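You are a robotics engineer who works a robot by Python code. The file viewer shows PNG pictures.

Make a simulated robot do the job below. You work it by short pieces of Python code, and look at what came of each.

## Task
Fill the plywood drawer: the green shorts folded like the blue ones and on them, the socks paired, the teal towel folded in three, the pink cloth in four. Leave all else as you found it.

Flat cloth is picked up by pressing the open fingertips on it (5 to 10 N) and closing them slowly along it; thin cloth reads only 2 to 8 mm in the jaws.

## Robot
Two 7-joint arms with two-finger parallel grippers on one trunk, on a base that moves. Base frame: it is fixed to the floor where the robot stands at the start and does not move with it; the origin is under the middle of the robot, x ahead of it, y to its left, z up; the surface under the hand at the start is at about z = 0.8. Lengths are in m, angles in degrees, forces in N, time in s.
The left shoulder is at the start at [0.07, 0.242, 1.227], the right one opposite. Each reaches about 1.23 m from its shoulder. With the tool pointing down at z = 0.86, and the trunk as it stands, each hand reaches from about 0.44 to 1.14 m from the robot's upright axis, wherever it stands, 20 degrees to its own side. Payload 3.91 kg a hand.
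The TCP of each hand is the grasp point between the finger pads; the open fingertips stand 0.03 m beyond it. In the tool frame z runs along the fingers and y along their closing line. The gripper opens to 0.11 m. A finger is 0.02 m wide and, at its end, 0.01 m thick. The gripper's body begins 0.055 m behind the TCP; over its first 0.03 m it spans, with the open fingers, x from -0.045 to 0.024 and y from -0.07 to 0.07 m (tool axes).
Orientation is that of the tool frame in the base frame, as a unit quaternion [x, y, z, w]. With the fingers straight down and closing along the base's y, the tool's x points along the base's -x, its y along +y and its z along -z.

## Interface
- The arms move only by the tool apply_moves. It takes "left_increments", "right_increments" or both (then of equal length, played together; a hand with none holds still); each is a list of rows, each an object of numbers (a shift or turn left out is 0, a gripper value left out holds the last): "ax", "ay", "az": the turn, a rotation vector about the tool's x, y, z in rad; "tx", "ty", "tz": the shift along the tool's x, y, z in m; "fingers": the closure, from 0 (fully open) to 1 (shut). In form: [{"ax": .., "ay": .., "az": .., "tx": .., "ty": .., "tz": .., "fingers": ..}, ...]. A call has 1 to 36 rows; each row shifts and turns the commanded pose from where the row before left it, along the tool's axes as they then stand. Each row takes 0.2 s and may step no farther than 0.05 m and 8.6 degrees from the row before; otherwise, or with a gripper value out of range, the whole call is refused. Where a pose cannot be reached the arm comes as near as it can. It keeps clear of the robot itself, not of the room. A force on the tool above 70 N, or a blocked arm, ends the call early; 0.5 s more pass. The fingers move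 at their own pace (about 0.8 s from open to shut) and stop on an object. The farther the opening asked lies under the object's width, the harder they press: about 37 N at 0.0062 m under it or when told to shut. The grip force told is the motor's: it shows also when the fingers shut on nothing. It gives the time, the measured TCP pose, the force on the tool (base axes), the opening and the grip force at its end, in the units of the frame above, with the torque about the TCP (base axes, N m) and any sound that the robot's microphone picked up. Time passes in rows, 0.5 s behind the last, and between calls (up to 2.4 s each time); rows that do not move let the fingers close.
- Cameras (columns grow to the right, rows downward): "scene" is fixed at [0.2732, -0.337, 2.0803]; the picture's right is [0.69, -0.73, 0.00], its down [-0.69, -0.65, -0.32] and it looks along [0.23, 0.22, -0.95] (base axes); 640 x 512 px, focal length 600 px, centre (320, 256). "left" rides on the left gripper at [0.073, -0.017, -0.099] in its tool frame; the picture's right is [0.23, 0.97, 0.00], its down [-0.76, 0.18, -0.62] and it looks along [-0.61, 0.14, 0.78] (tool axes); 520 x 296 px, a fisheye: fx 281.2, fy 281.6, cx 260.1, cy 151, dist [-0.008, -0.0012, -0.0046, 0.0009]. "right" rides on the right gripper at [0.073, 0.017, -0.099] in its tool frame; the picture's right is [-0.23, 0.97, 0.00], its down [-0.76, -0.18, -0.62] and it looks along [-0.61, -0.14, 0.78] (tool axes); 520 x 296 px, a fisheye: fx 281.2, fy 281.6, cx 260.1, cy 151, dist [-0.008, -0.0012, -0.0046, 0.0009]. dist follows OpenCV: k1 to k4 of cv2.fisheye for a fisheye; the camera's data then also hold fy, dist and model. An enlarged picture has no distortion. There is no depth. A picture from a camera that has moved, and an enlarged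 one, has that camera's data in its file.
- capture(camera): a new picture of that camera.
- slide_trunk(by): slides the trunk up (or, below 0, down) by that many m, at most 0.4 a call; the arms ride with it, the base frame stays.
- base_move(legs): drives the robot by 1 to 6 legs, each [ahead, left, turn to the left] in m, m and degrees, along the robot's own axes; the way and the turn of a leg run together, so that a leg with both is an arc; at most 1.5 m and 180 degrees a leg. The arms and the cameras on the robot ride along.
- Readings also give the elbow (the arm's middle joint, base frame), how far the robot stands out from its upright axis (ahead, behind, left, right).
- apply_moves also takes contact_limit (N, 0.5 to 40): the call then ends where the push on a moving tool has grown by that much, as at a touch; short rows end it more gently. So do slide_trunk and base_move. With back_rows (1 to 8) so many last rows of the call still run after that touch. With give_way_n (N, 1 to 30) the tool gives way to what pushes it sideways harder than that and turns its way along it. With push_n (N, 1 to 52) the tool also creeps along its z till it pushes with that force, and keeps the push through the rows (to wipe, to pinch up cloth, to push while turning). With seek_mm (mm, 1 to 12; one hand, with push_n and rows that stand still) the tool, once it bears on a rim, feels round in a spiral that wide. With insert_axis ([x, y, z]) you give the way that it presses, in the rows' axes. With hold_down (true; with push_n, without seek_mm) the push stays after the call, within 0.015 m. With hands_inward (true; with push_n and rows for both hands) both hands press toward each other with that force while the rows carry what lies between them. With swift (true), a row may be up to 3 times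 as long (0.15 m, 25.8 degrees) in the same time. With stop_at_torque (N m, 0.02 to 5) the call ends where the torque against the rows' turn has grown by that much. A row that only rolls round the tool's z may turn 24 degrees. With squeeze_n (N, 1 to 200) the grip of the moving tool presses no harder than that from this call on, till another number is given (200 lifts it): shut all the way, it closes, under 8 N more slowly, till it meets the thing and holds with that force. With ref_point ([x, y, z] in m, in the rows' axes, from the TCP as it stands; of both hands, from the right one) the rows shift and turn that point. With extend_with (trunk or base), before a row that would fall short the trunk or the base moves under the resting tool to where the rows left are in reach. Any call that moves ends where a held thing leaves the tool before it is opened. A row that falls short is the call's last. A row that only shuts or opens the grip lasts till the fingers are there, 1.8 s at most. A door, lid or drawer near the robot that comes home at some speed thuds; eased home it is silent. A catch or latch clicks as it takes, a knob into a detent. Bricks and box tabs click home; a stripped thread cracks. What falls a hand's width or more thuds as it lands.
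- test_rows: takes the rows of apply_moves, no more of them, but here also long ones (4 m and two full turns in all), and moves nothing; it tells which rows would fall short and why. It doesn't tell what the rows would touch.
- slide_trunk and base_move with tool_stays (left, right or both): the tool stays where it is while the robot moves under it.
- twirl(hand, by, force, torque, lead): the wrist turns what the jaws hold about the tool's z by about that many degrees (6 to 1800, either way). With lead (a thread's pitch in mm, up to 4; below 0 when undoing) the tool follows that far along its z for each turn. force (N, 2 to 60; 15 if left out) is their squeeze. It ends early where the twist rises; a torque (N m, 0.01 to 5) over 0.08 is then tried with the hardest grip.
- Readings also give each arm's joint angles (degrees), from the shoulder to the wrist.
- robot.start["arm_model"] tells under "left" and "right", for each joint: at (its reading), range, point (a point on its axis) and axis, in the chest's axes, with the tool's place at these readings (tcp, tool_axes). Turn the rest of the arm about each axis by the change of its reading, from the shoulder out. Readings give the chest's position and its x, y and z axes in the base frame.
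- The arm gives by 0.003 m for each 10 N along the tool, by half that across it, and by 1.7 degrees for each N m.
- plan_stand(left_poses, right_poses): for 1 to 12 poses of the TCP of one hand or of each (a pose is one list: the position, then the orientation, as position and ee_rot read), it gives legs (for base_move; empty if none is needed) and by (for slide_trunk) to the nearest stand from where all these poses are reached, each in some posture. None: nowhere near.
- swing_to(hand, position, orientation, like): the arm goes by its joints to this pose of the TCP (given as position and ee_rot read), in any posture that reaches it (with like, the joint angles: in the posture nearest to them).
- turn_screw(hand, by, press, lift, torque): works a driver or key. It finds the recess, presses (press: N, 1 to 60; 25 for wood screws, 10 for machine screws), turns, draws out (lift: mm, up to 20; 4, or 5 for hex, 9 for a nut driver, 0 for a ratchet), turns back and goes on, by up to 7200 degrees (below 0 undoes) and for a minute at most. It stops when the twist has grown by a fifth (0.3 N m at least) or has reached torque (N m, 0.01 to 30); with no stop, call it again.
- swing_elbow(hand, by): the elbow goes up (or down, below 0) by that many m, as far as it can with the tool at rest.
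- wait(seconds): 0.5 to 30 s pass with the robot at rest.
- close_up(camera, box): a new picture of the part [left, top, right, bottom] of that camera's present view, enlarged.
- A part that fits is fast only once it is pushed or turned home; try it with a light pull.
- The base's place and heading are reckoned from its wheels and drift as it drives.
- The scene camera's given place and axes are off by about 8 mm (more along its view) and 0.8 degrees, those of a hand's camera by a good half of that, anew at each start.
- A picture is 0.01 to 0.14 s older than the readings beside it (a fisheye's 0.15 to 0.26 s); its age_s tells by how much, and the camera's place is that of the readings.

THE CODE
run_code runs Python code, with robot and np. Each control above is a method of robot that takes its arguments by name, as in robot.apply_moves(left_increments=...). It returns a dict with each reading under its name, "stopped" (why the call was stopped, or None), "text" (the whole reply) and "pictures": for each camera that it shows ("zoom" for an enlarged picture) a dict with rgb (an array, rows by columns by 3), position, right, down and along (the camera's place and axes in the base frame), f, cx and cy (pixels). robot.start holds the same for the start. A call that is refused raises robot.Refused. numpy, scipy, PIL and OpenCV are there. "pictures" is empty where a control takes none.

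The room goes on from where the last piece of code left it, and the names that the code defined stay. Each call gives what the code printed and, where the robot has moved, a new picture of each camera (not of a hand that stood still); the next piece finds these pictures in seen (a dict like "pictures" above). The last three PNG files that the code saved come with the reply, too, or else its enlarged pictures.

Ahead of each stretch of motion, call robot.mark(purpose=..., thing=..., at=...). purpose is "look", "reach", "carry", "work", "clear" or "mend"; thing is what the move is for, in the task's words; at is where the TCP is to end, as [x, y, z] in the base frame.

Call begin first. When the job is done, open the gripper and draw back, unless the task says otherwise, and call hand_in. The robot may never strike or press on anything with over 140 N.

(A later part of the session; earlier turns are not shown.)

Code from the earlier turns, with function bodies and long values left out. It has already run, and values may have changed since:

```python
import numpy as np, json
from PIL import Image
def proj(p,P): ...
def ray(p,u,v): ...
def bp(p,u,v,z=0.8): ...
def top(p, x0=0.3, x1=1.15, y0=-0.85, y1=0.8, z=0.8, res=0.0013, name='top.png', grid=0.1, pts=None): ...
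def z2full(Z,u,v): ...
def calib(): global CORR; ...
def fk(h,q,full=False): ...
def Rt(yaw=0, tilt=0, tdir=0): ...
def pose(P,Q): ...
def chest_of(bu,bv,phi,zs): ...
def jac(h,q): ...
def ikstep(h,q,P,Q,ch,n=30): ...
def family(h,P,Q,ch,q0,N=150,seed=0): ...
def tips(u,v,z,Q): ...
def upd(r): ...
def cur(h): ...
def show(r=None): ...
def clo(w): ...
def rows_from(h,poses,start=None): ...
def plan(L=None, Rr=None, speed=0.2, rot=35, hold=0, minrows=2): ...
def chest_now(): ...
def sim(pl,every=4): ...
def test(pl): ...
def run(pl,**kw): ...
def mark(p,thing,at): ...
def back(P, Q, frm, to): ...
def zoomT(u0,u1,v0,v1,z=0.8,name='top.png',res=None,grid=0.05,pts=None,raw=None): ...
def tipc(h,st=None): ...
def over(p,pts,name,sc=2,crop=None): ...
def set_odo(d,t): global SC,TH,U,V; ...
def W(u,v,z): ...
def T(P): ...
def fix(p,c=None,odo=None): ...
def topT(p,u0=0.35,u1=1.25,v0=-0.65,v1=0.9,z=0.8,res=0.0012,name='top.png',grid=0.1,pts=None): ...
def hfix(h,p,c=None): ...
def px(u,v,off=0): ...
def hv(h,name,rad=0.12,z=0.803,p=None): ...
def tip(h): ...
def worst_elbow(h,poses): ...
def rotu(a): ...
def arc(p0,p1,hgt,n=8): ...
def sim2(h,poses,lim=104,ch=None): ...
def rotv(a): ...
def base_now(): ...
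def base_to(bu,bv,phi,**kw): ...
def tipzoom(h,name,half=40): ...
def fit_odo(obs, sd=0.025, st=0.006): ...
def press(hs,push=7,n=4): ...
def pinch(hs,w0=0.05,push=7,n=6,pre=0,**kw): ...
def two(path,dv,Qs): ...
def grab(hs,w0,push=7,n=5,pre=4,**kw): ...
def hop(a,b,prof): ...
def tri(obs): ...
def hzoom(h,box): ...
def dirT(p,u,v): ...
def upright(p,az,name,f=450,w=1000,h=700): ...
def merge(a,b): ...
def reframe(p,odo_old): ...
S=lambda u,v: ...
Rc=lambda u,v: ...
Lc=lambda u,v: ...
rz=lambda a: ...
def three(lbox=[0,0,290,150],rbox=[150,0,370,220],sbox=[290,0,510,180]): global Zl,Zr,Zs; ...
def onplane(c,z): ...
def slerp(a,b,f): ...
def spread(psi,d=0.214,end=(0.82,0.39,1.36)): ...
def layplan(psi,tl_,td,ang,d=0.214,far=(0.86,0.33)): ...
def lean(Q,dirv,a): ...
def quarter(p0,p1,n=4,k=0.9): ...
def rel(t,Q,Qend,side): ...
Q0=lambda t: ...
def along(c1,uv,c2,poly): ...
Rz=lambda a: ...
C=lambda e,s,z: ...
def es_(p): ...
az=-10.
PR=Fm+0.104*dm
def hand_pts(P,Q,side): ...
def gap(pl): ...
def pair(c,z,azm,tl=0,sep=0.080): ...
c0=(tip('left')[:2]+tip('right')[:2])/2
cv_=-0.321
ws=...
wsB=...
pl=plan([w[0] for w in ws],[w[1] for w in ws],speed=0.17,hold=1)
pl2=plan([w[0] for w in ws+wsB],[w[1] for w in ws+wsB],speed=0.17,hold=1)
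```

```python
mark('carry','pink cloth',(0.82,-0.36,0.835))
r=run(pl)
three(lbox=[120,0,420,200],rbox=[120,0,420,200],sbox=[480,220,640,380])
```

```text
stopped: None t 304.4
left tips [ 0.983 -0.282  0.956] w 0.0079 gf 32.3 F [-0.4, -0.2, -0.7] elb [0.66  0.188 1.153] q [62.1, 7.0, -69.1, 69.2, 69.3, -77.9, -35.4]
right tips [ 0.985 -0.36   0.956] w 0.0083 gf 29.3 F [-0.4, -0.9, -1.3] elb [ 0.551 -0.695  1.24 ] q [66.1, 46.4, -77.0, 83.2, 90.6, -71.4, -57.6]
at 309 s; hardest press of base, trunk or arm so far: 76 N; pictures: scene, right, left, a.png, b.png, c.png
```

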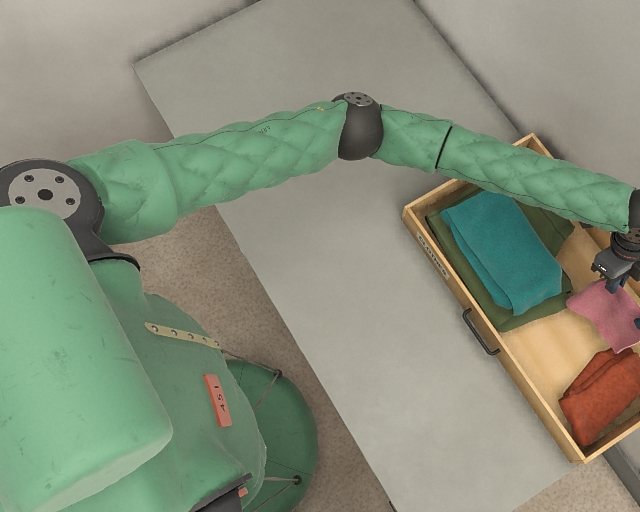

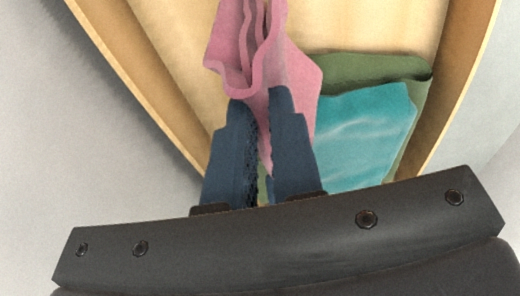

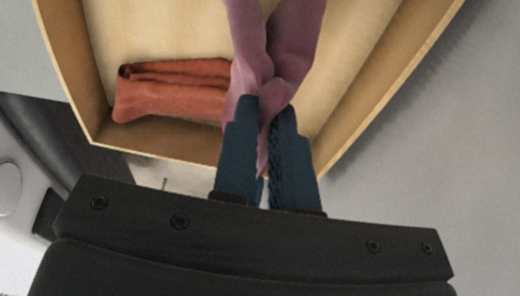

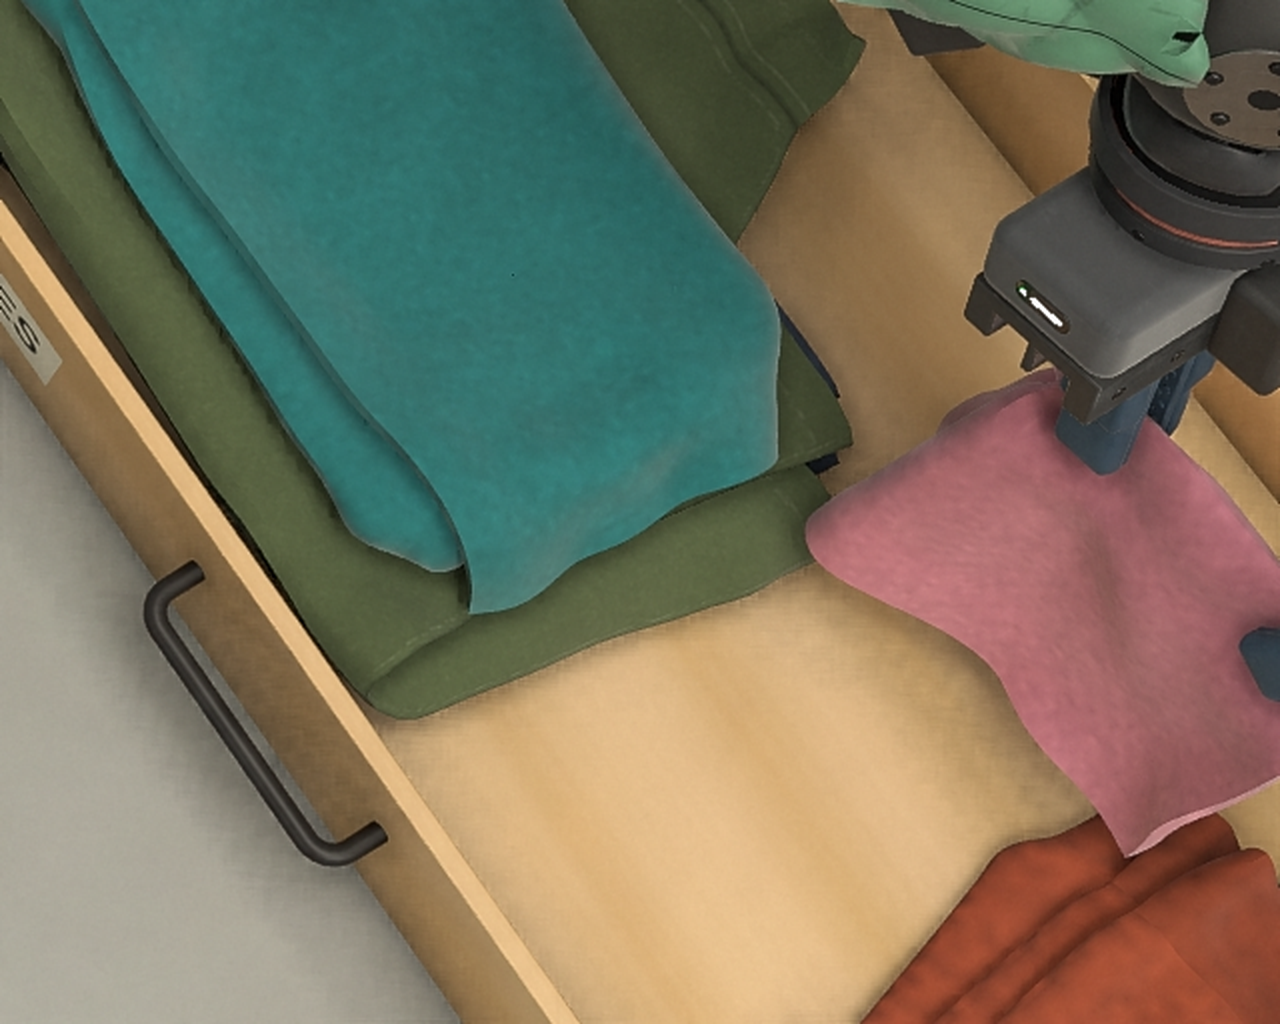

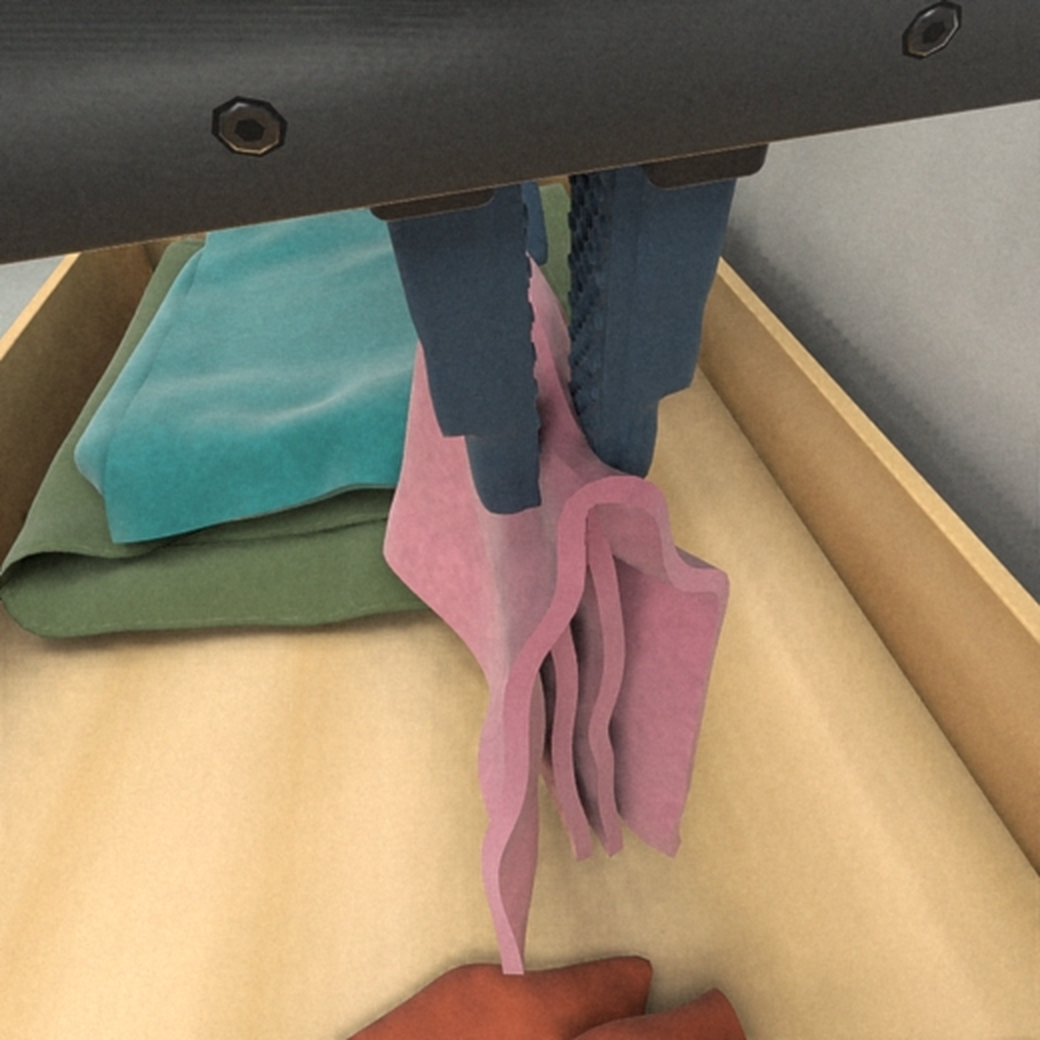

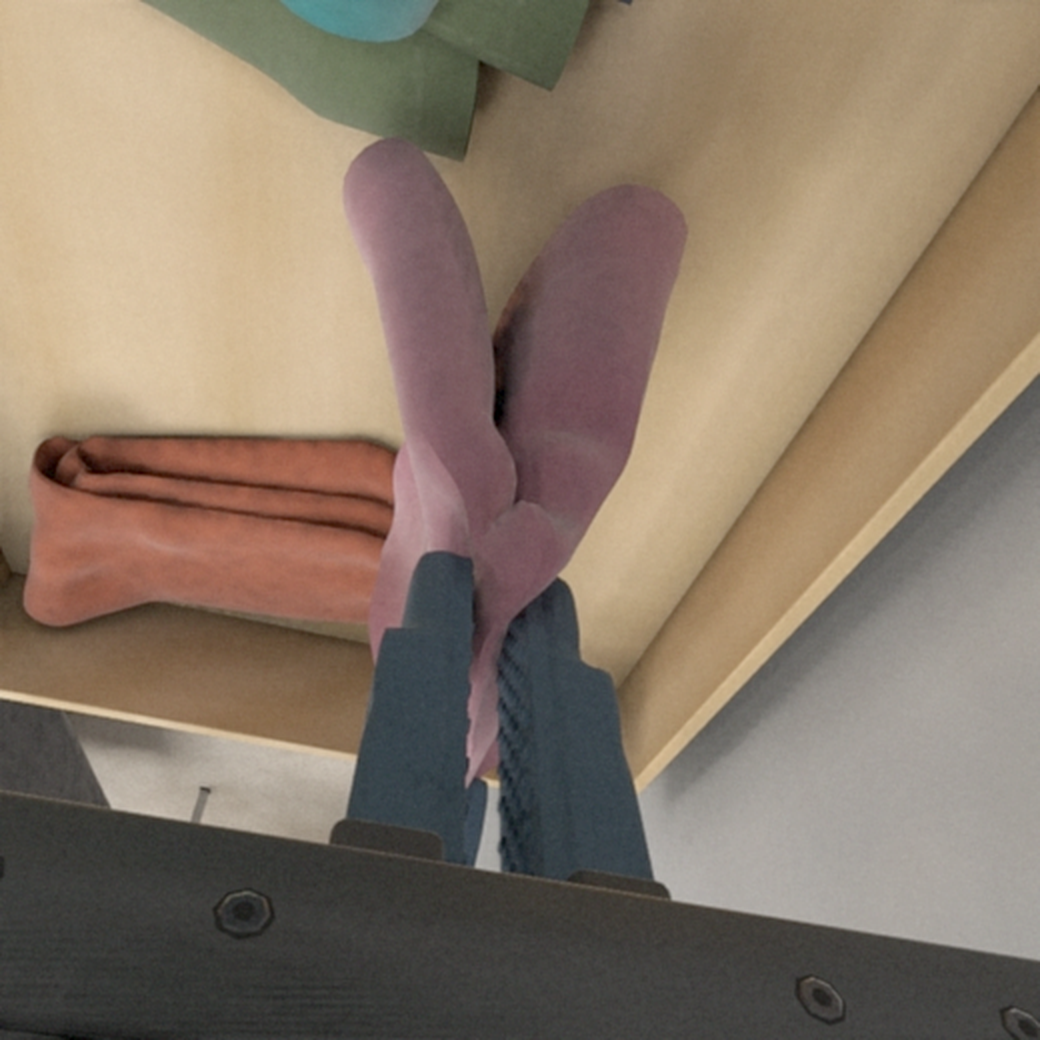

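```python
wsB=[pair((0.968,cv_),0.934,-90,2,0.078),pair((0.935,cv_),0.915,-90,5,0.078),pair((0.90,cv_),0.892,-90,7,0.078),pair((0.862,cv_),0.862,-90,9,0.078),pair((0.836,cv_),0.843,-90,10,0.078),pair((0.822,cv_),0.835,-90,10,0.078)]
pl=plan([w[0] for w in wsB],[w[1] for w in wsB],speed=0.08,hold=0)
mark('carry','pink cloth',(0.822,-0.36,0.835))
r=run(pl)
three(lbox=[120,0,480,200],rbox=[60,0,420,200],sbox=[480,260,640,420])
```

```text
stopped: None t 312.0
left tips [ 0.822 -0.281  0.834] w 0.0079 gf 31.9 F [-0.7, -0.9, -0.4] elb [0.591 0.262 1.064] q [50.6, 15.1, -78.3, 91.2, 49.1, -67.9, -20.0]
right tips [ 0.821 -0.359  0.836] w 0.0077 gf 27.3 F [-0.1, -0.1, -0.5] elb [ 0.442 -0.767  1.208] q [53.2, 57.7, -81.4, 104.1, 72.3, -51.7, -46.1]
at 312 s; hardest press of base, trunk or arm so far: 76 N; pictures: scene, right, left, a.png, b.png, c.png
```

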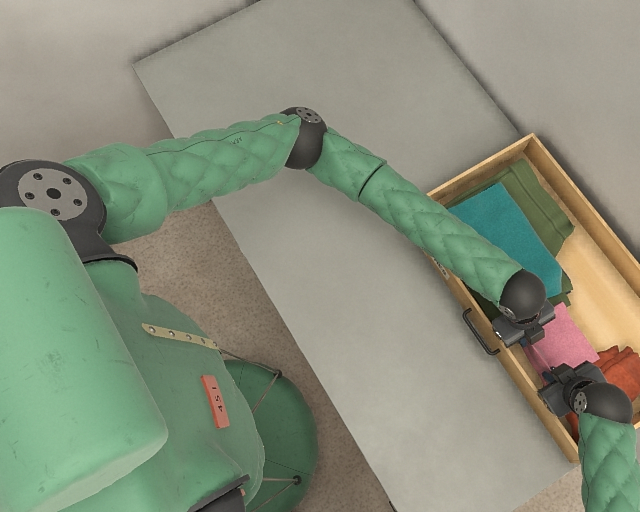

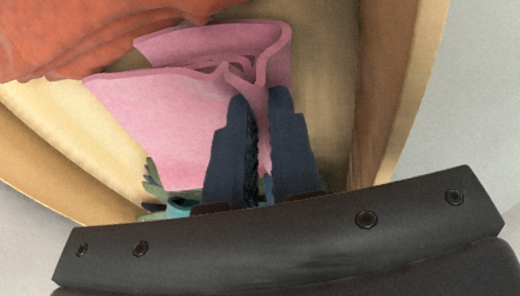

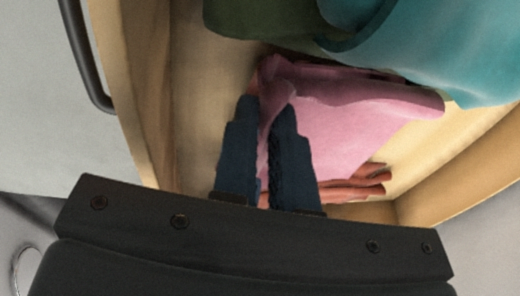

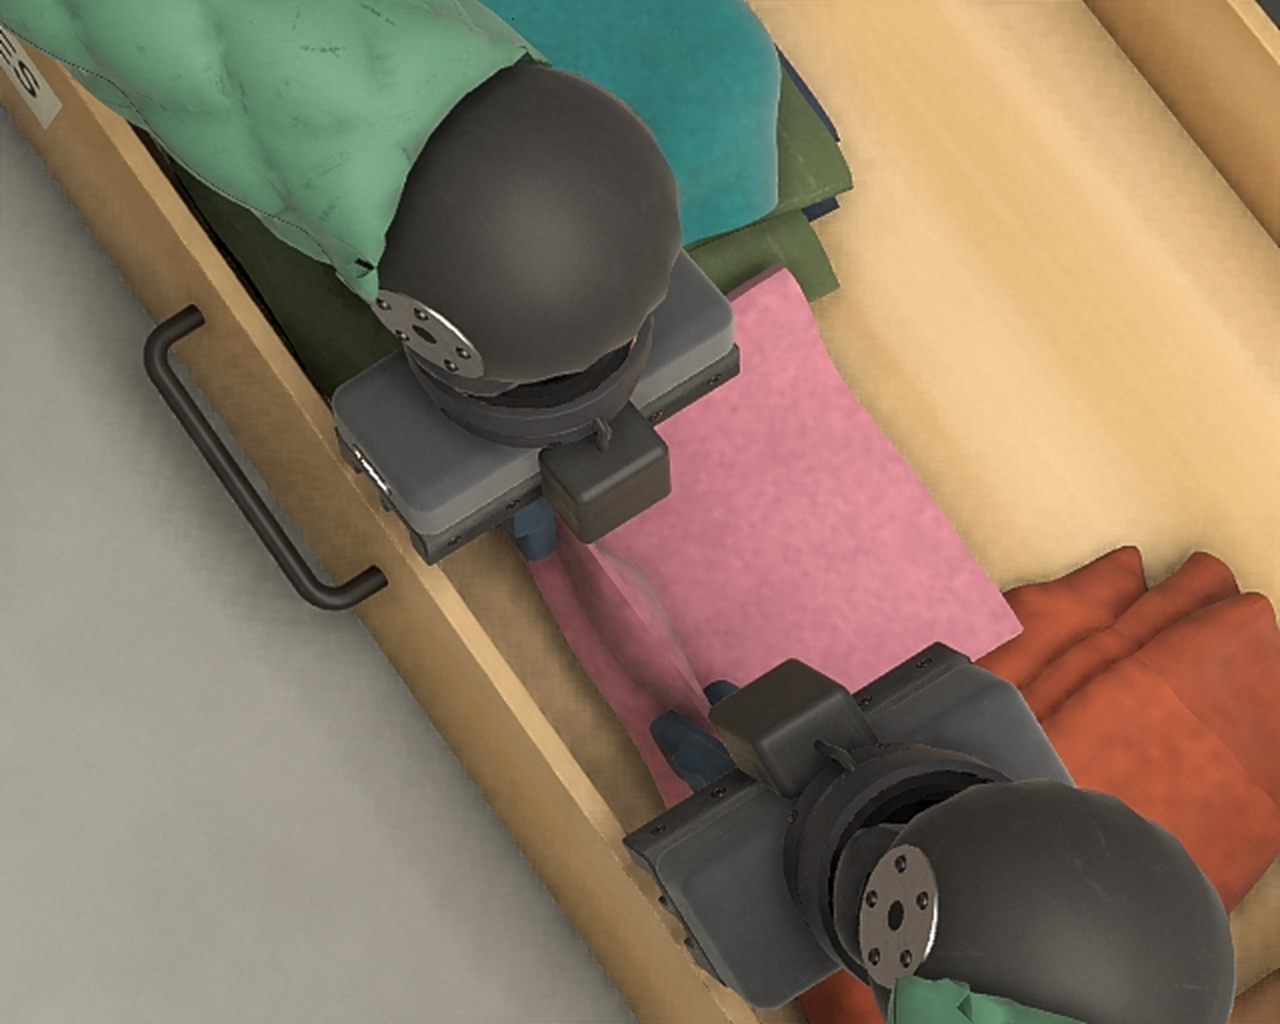

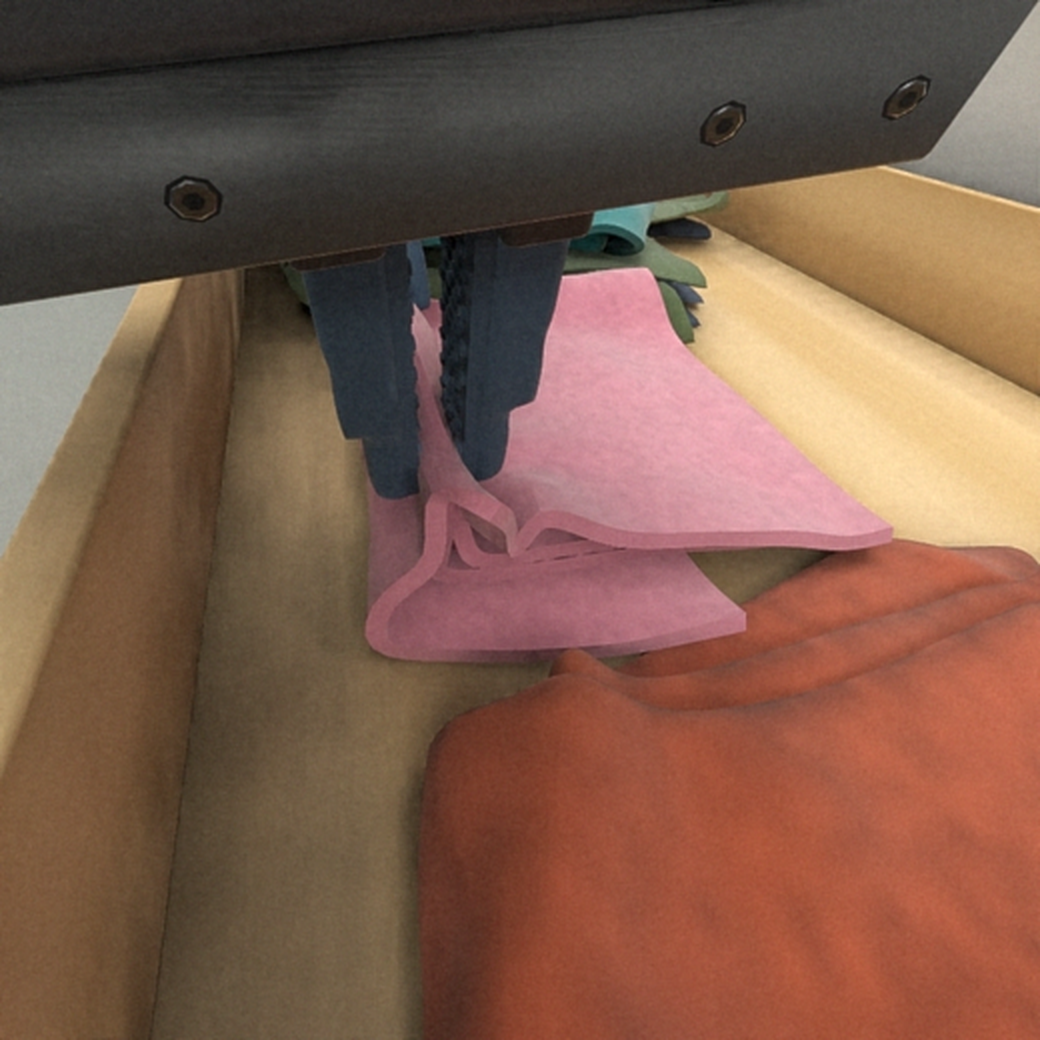

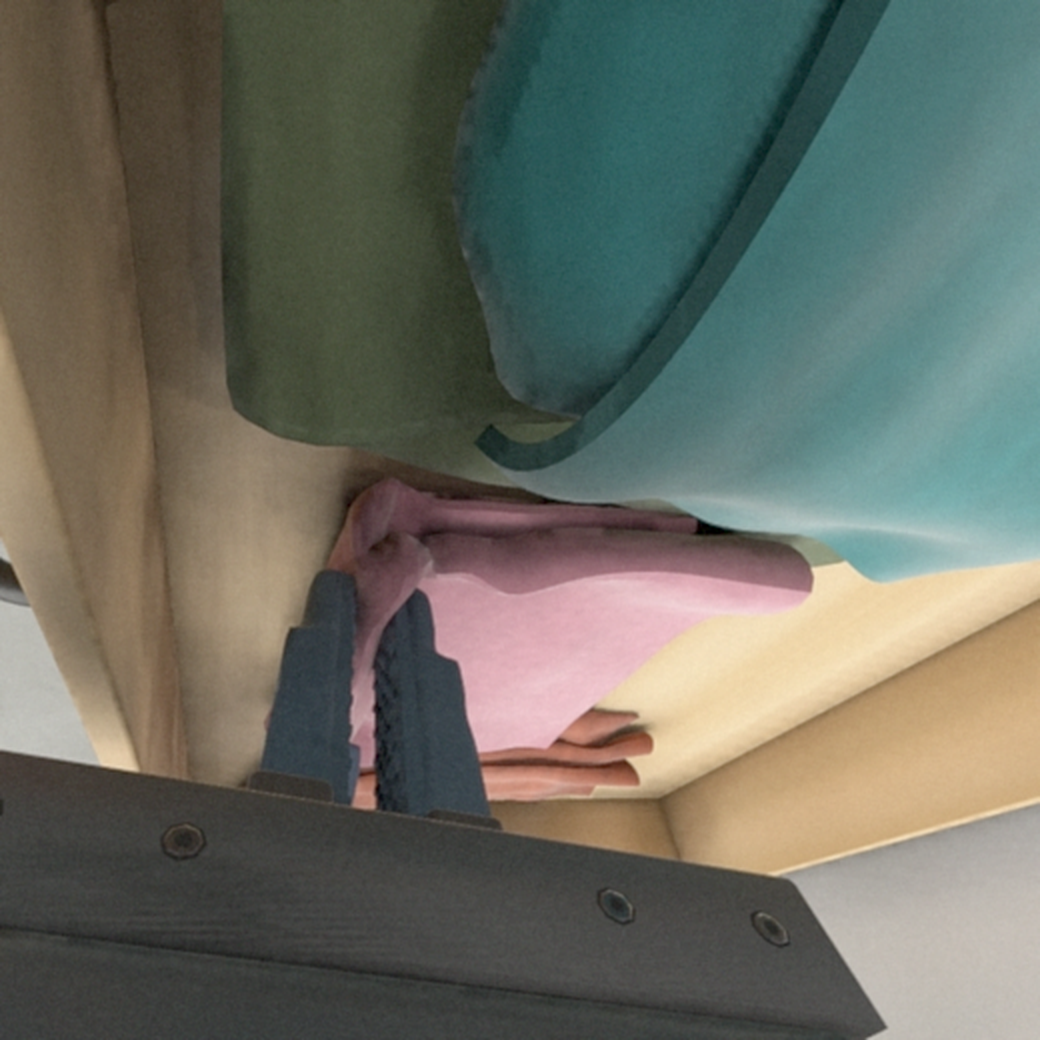

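```python
print('upper corner',tri([S(1022,630),Rc(892,530)]))
print('upper left',tri([S(787,270),Lc(812,580)]), tri([S(787,270),Rc(648,268)]))
for n_,o,z in (('lower corner',Rc(745,622),0.822),('lower corner',Rc(745,622),0.816),('lower far edge',Rc(688,553),0.813),('bulge',Rc(366,635),0.82),('wall',Rc(195,700),0.81),('wall',Rc(232,400),0.81),('wallL',Lc(155,500),0.81),('lower end L',Lc(695,524),0.817),('bulge L',Lc(347,510),0.822)):
    print(n_,T(bp(o[0],o[1],o[2],z)))
```

```text
upper corner (array([ 0.932, -0.39 ,  0.826]), [0.002, 0.002])
upper left (array([ 0.939, -0.257,  0.834]), [0.0001, 0.0001]) (array([ 0.935, -0.257,  0.841]), [0.0008, 0.0008])
lower corner [ 0.879 -0.404  0.822]
lower corner [ 0.884 -0.4    0.816]
lower far edge [ 0.885 -0.378  0.813]
bulge [ 0.802 -0.393  0.82 ]
wall [ 0.77  -0.395  0.81 ]
wall [ 0.769 -0.294  0.81 ]
wallL [ 0.771 -0.274  0.81 ]
lower end L [ 0.911 -0.258  0.817]
bulge L [ 0.815 -0.26   0.822]
at 312 s; hardest press of base, trunk or arm so far: 76 N; pictures: none, as the robot has not moved
```

```python
wsC=[pair((0.808,cv_-0.001),0.833,-92,4,0.078),pair((0.7955,cv_-0.002),0.831,-94.5,0,0.078)]
print(wsC[-1][0][0],wsC[-1][1][0])
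pl=plan([w[0] for w in wsC],[w[1] for w in wsC],speed=0.04,rot=15,hold=0)
mark('work','pink cloth',wsC[-1][1][0])
r=run(pl,contact_limit=5)
three(lbox=[120,0,480,200],rbox=[60,0,420,200],sbox=[480,260,640,420])
```

```text
[ 0.799 -0.284  0.831] [ 0.792 -0.362  0.831]
stopped: None t 314.4
left tips [ 0.799 -0.285  0.831] w 0.0079 gf 31.2 F [-0.3, -0.2, 0.2] elb [0.594 0.251 1.064] q [50.8, 14.0, -77.3, 88.6, 60.0, -71.8, -25.9]
right tips [ 0.793 -0.362  0.831] w 0.0077 gf 27.4 F [0.2, -0.8, 0.3] elb [ 0.441 -0.769  1.208] q [53.0, 57.9, -81.3, 104.2, 77.8, -56.9, -42.1]
at 314 s; hardest press of base, trunk or arm so far: 76 N; pictures: scene, right, left, a.png, b.png, c.png
```

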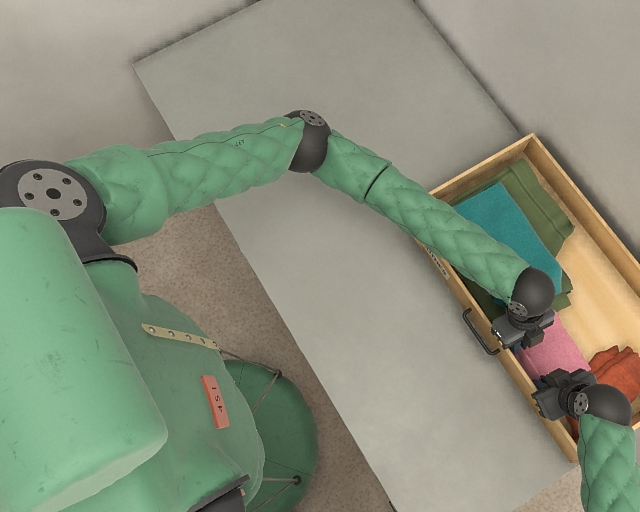

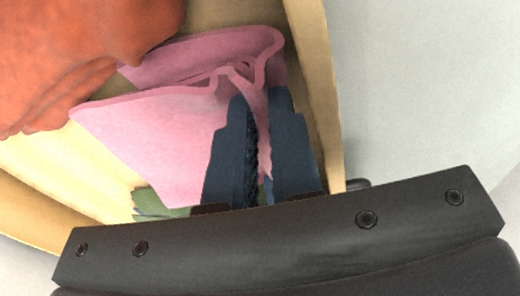

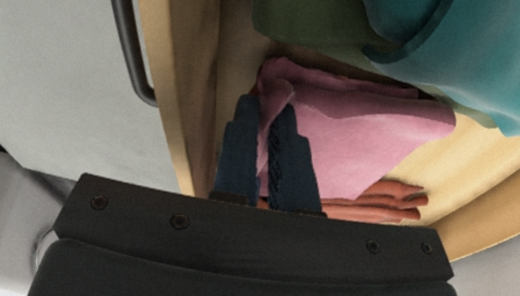

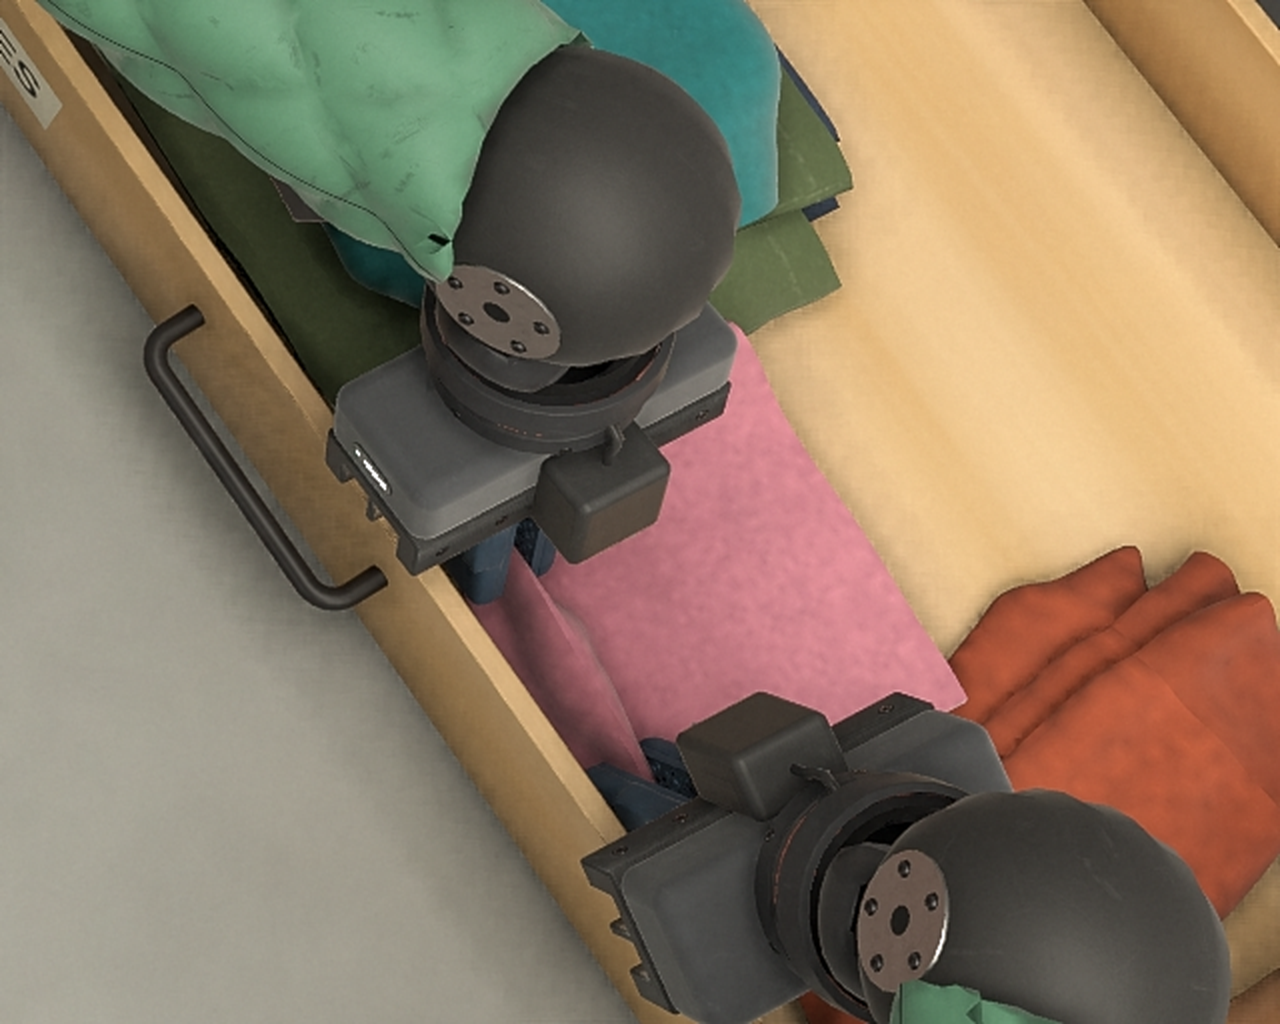

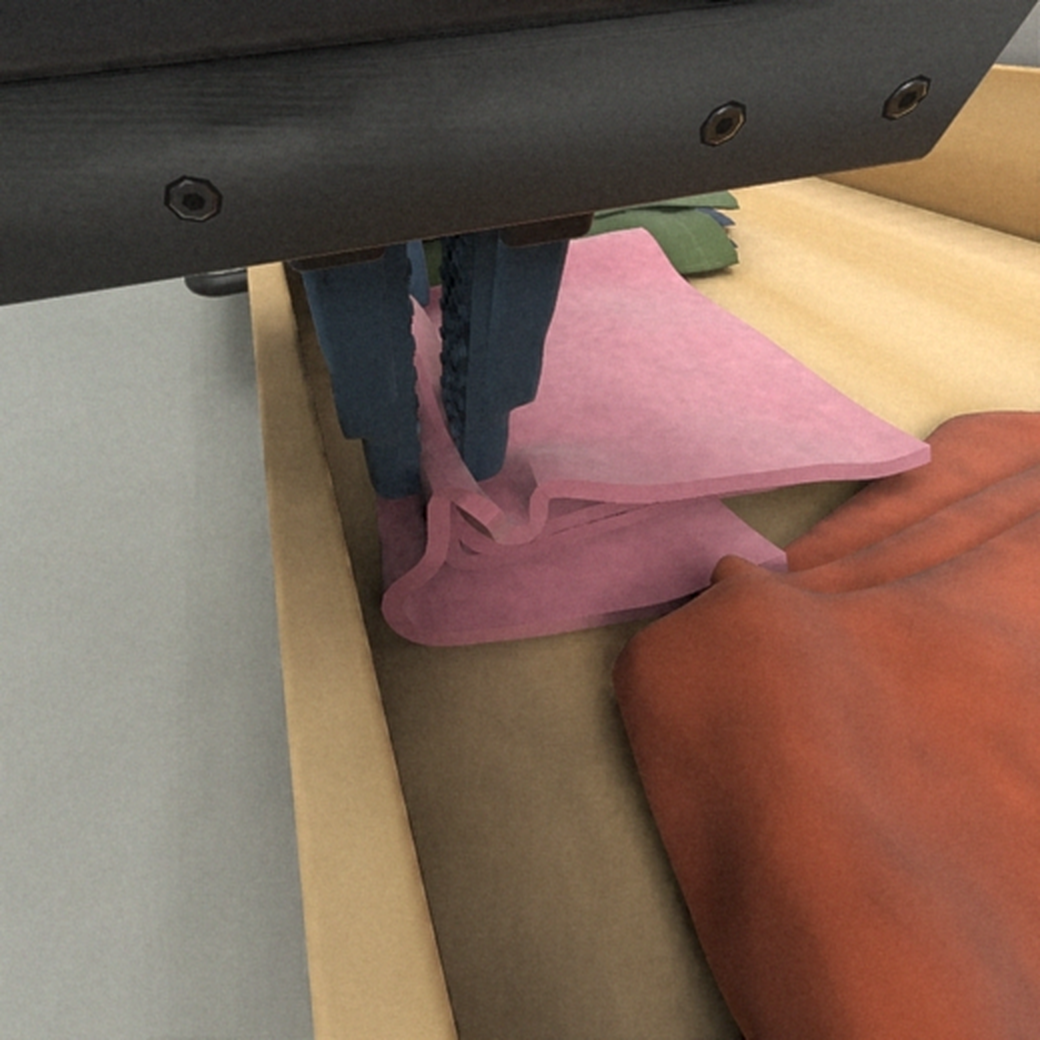

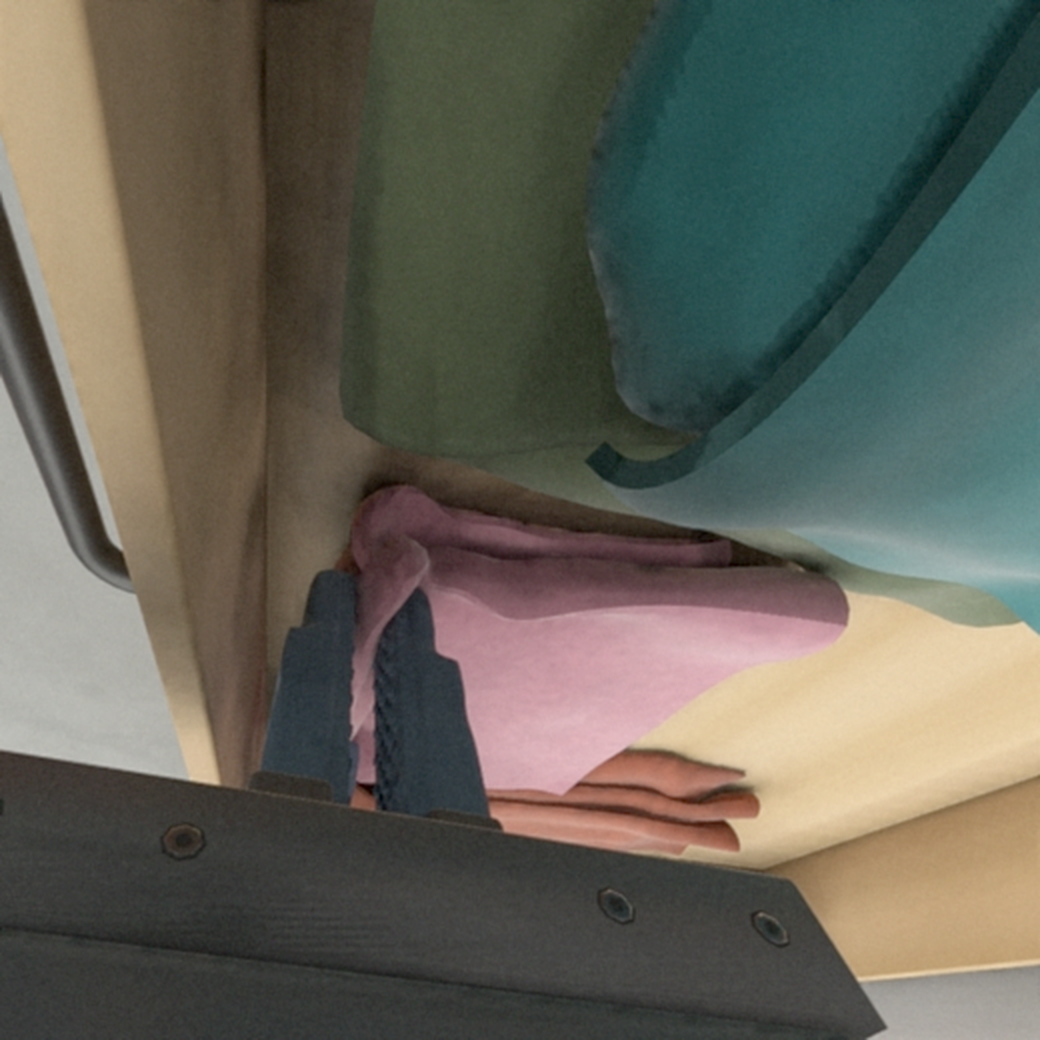

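```python
print('upper corner',tri([S(966,700),Rc(930,448)]))
print('upper left',tri([Rc(645,228),Lc(848,610)]))
for n_,o,z in (('lower corner',Rc(787,562),0.818),('lower far edge',Rc(722,500),0.814),('bulge',Rc(382,605),0.82),('lower end L',Lc(730,552),0.816),('bulge L',Lc(352,520),0.822)):
    print(n_,T(bp(o[0],o[1],o[2],z)))
Z=hzoom('right',[90,0,310,130]); Image.fromarray((255*(Z['rgb']/255.)**0.75).astype(np.uint8)).resize((1200,1200),Image.LANCZOS).rotate(180).save('a.png')
Z=hzoom('left',[230,30,470,150]); Image.fromarray((255*(Z['rgb']/255.)**0.6).astype(np.uint8)).resize((1200,1200),Image.LANCZOS).save('b.png')
```

```text
upper corner (array([ 0.902, -0.398,  0.827]), [0.0016, 0.0016])
upper left (array([ 0.914, -0.261,  0.831]), [0.0025, 0.0025])
lower corner [ 0.855 -0.407  0.818]
lower far edge [ 0.858 -0.385  0.814]
bulge [ 0.773 -0.39   0.82 ]
lower end L [ 0.885 -0.26   0.816]
bulge L [ 0.793 -0.264  0.822]
at 314 s; hardest press of base, trunk or arm so far: 76 N; pictures: a.png, b.png
```

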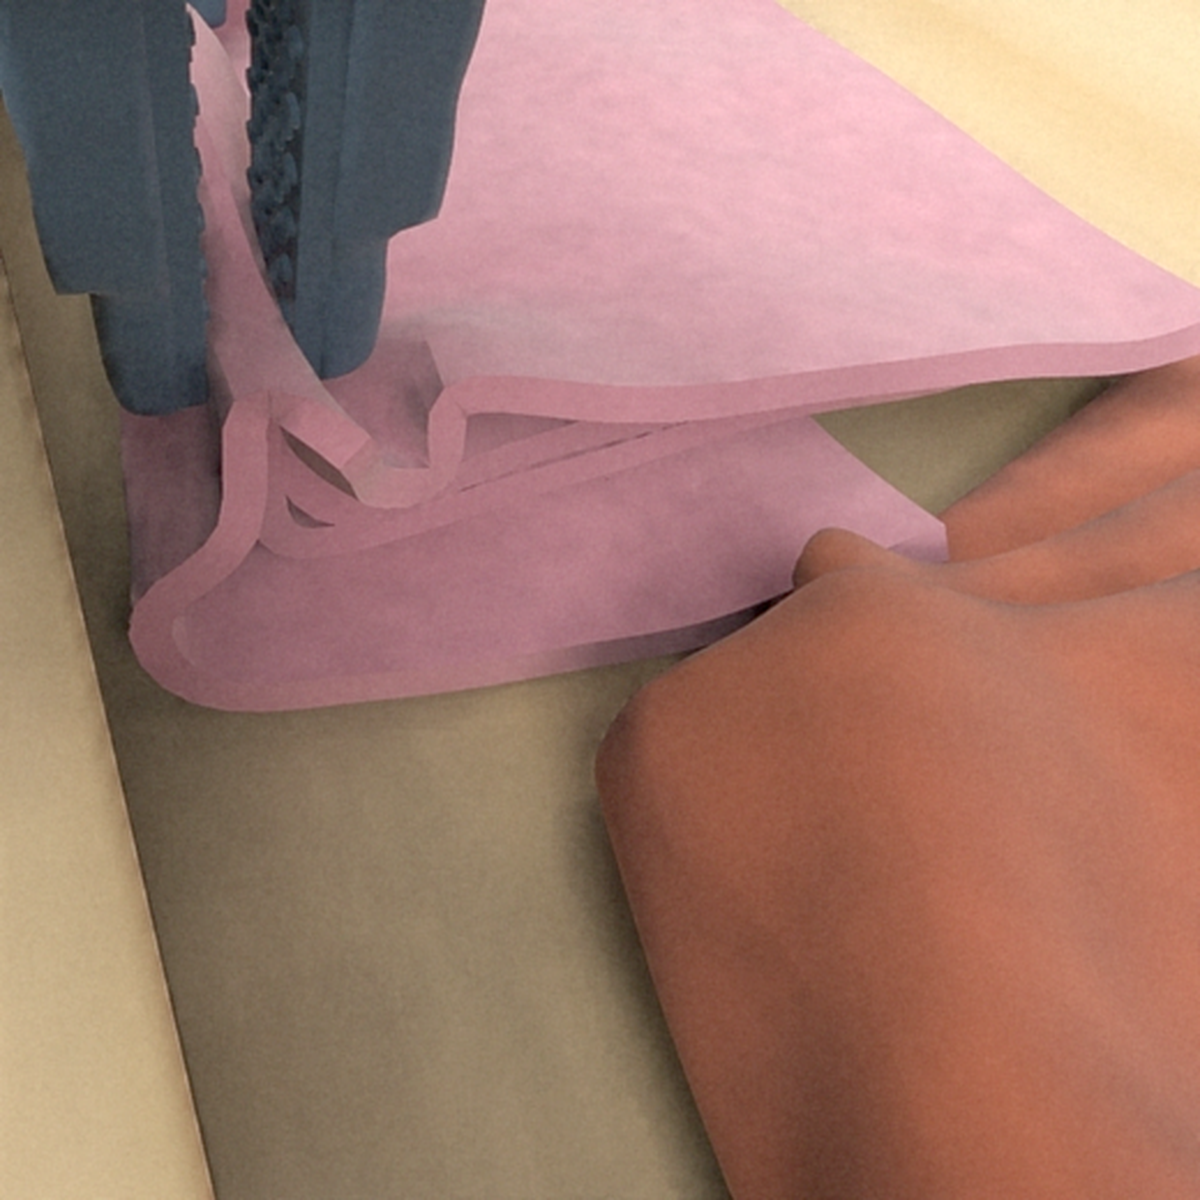

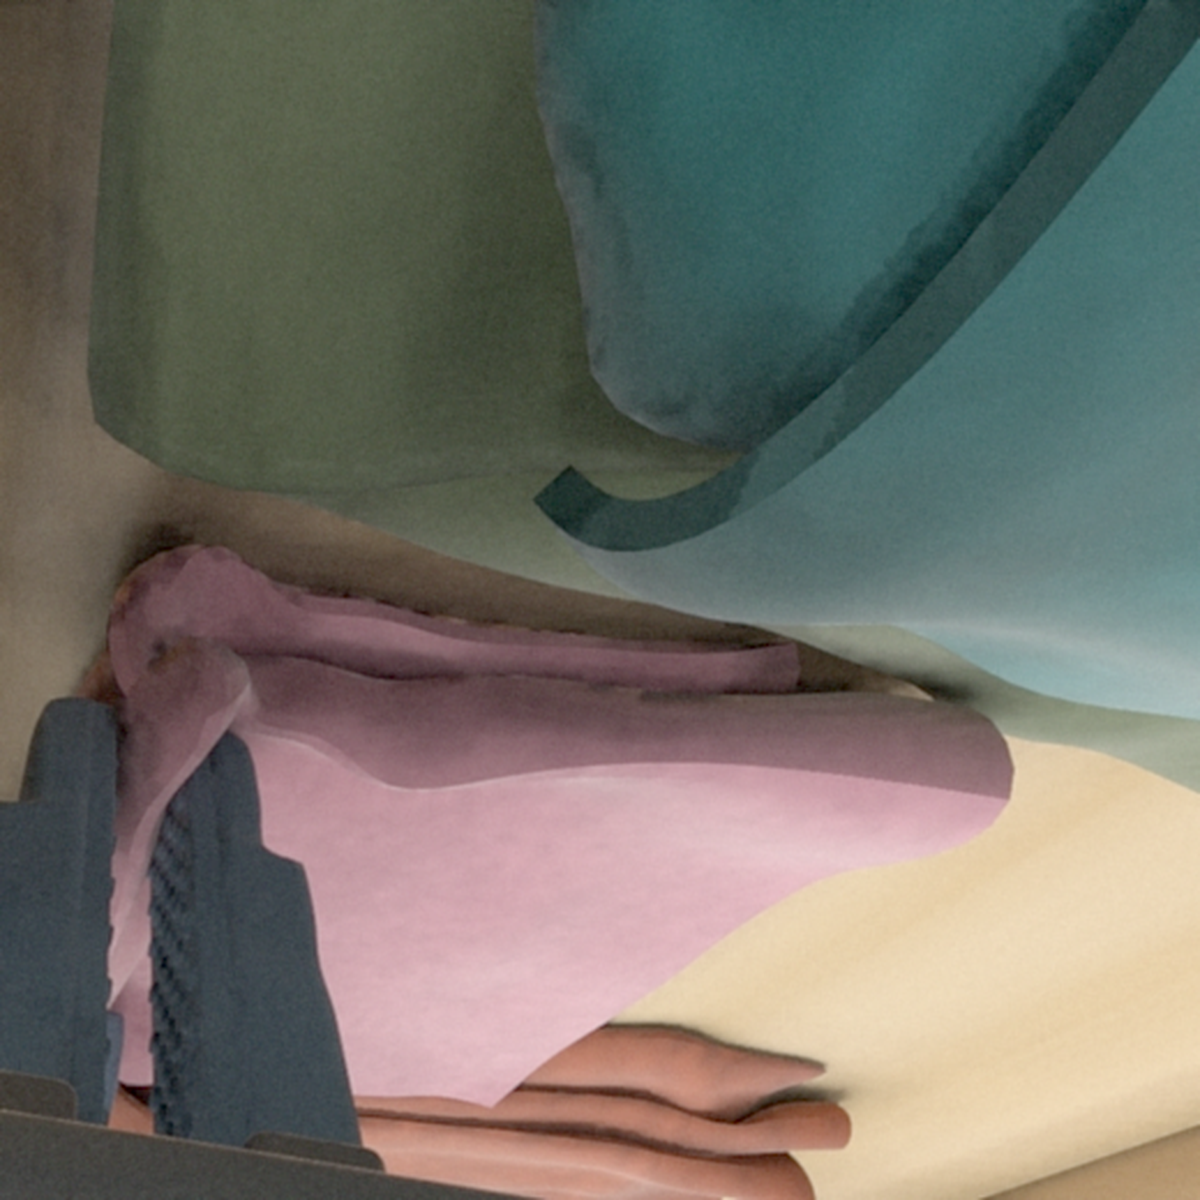

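```python
wsD=[pair((0.83,cv_),0.862,-92,3,0.078),pair((0.885,cv_),0.925,-90,15,0.078),pair((0.94,cv_),0.965,-90,35,0.078),pair((1.0,cv_),0.955,-90,55,0.078)]
wsE=[pair((1.005,cv_),0.91,-90,55,0.078),pair((0.99,cv_),0.875,-90,45,0.078),pair((0.97,cv_),0.835,-90,25,0.078)]
pl=plan([w[0] for w in wsD],[w[1] for w in wsD],speed=0.10,rot=25,hold=1)
pl2=plan([w[0] for w in wsD+wsE],[w[1] for w in wsD+wsE],speed=0.10,rot=25,hold=1)
print(gap(pl2)); ok=test(pl2)
for h in('left','right'):
    el,qs,es=sim2(h,pl2[h]); print(qs.min(0).round(),qs.max(0).round(),es.max()); print(np.c_[el[::3],qs[::3]].round(2))
for h,sd in(('left',-1),('right',1)):
    o=[]
    for P,Q,_ in pl2[h]:
        g=np.array([T(x) for x in hand_pts(P,Q,sd)[:-18]]); k=g[:,2].argmin(); o.append(np.r_[g[k],g[g[:,0]<0.775][:,2].min() if (g[:,0]<0.775).any() else 9])
    print(h,np.array(o)[::2].round(3))
```

```text
0.05073269315765148
25 rows: every row is in reach
[ 51.  11. -81.  74.   6. -72. -27.] [ 58.  15. -76.  91.  61. -49. -13.] 3.6668397775896933e-06
[[  0.6    0.24   1.07  51.12  13.63 -76.99  87.05  60.53 -71.54 -26.8 ]
 [  0.61   0.25   1.09  53.66  13.81 -75.87  87.64  57.71 -71.28 -24.73]
 [  0.63   0.25   1.11  56.42  14.16 -75.61  89.35  51.55 -70.05 -22.4 ]
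 [  0.63   0.26   1.12  58.26  14.89 -76.94  91.47  38.72 -65.72 -19.99]
 [  0.63   0.25   1.12  57.73  14.56 -78.6   89.    22.65 -58.21 -17.54]
 [  0.62   0.24   1.1   55.24  13.62 -79.37  84.93   7.92 -51.58 -13.75]
 [  0.61   0.23   1.09  54.2   12.57 -80.72  80.65  15.86 -49.86 -15.81]
 [  0.62   0.22   1.1   55.73  11.46 -81.36  76.77  35.36 -52.27 -22.89]
 [  0.63   0.22   1.1   56.31  10.68 -80.98  74.44  43.72 -54.1  -26.58]]
[ 47.  49. -85.  88.  26. -59. -52.] [ 59.  57. -70. 104.  80. -27. -33.] 1.0662247107490161e-05
[[  0.45  -0.77   1.2   53.45  56.76 -81.2  102.32  78.81 -57.48 -43.64]
 [  0.46  -0.76   1.21  56.25  56.03 -79.79 101.33  78.49 -57.96 -46.91]
 [  0.47  -0.76   1.23  58.38  56.45 -78.22 102.3   74.4  -55.32 -47.86]
 [  0.46  -0.77   1.23  58.14  57.41 -76.62 104.34  62.17 -46.95 -44.63]
 [  0.46  -0.76   1.21  54.57  55.86 -74.35 101.9   45.05 -36.35 -39.47]
 [  0.46  -0.75   1.17  48.18  53.09 -69.73  97.92  28.03 -28.42 -33.37]
 [  0.47  -0.74   1.17  50.68  51.75 -76.    93.82  37.55 -28.55 -37.21]
 [  0.5   -0.73   1.2   57.37  50.46 -84.16  90.16  60.15 -34.81 -47.68]
 [  0.51  -0.72   1.2   59.    49.39 -85.48  88.    68.88 -39.06 -52.18]]
left [[ 0.738 -0.228  0.907  0.907]
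 [ 0.759 -0.228  0.93   0.93 ]
 [ 0.778 -0.229  0.953  0.969]
 [ 0.797 -0.23   0.974  9.   ]
 [ 0.816 -0.23   0.986  9.   ]
 [ 0.839 -0.23   0.985  9.   ]
 [ 0.873 -0.23   0.965  9.   ]
 [ 0.9   -0.23   0.94   9.   ]
 [ 0.906 -0.23   0.902  9.   ]
 [ 0.892 -0.23   0.878  9.   ]
 [ 0.881 -0.23   0.87   9.   ]
 [ 0.877 -0.23   0.869  9.   ]
 [ 0.876 -0.23   0.87   9.   ]]
right [[ 0.725 -0.408  0.908  0.908]
 [ 0.753 -0.409  0.93   0.93 ]
 [ 0.775 -0.41   0.953  0.953]
 [ 0.796 -0.411  0.974  9.   ]
 [ 0.816 -0.412  0.986  9.   ]
 [ 0.839 -0.412  0.985  9.   ]
 [ 0.873 -0.412  0.965  9.   ]
 [ 0.9   -0.412  0.94   9.   ]
 [ 0.906 -0.412  0.902  9.   ]
 [ 0.892 -0.412  0.878  9.   ]
 [ 0.881 -0.412  0.87   9.   ]
 [ 0.877 -0.412  0.869  9.   ]
 [ 0.876 -0.412  0.87   9.   ]]
at 314 s; hardest press of base, trunk or arm so far: 76 N; pictures: scene
```

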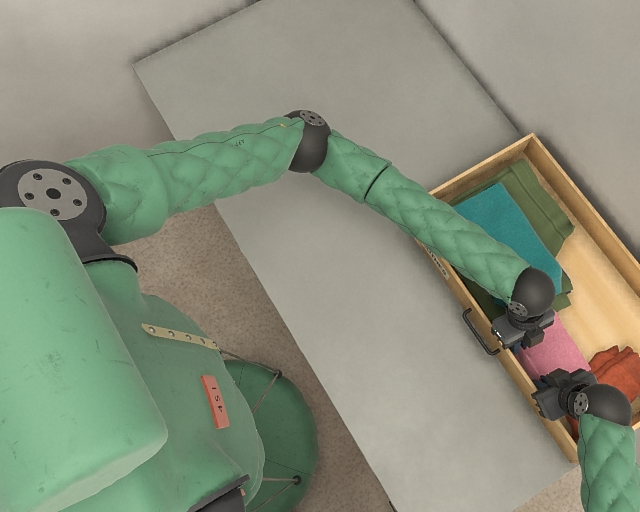

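```python
mark('mend','pink cloth',(0.97,-0.36,0.835))
r=run(pl)
three(lbox=[120,0,480,200],rbox=[60,0,420,200],sbox=[480,220,640,380])
```

```text
stopped: None t 318.8
left tips [ 1.    -0.283  0.954] w 0.0076 gf 30.2 F [-1.9, -1.5, -1.1] elb [0.621 0.255 1.102] q [56.0, 14.4, -79.4, 88.0, 8.1, -53.8, -13.6]
right tips [ 1.001 -0.361  0.953] w 0.0072 gf 26.1 F [-0.2, 0.3, -0.3] elb [ 0.448 -0.751  1.179] q [48.6, 54.7, -69.2, 100.8, 28.7, -30.1, -33.0]
at 319 s; hardest press of base, trunk or arm so far: 76 N; pictures: scene, right, left, a.png, b.png, c.png
```

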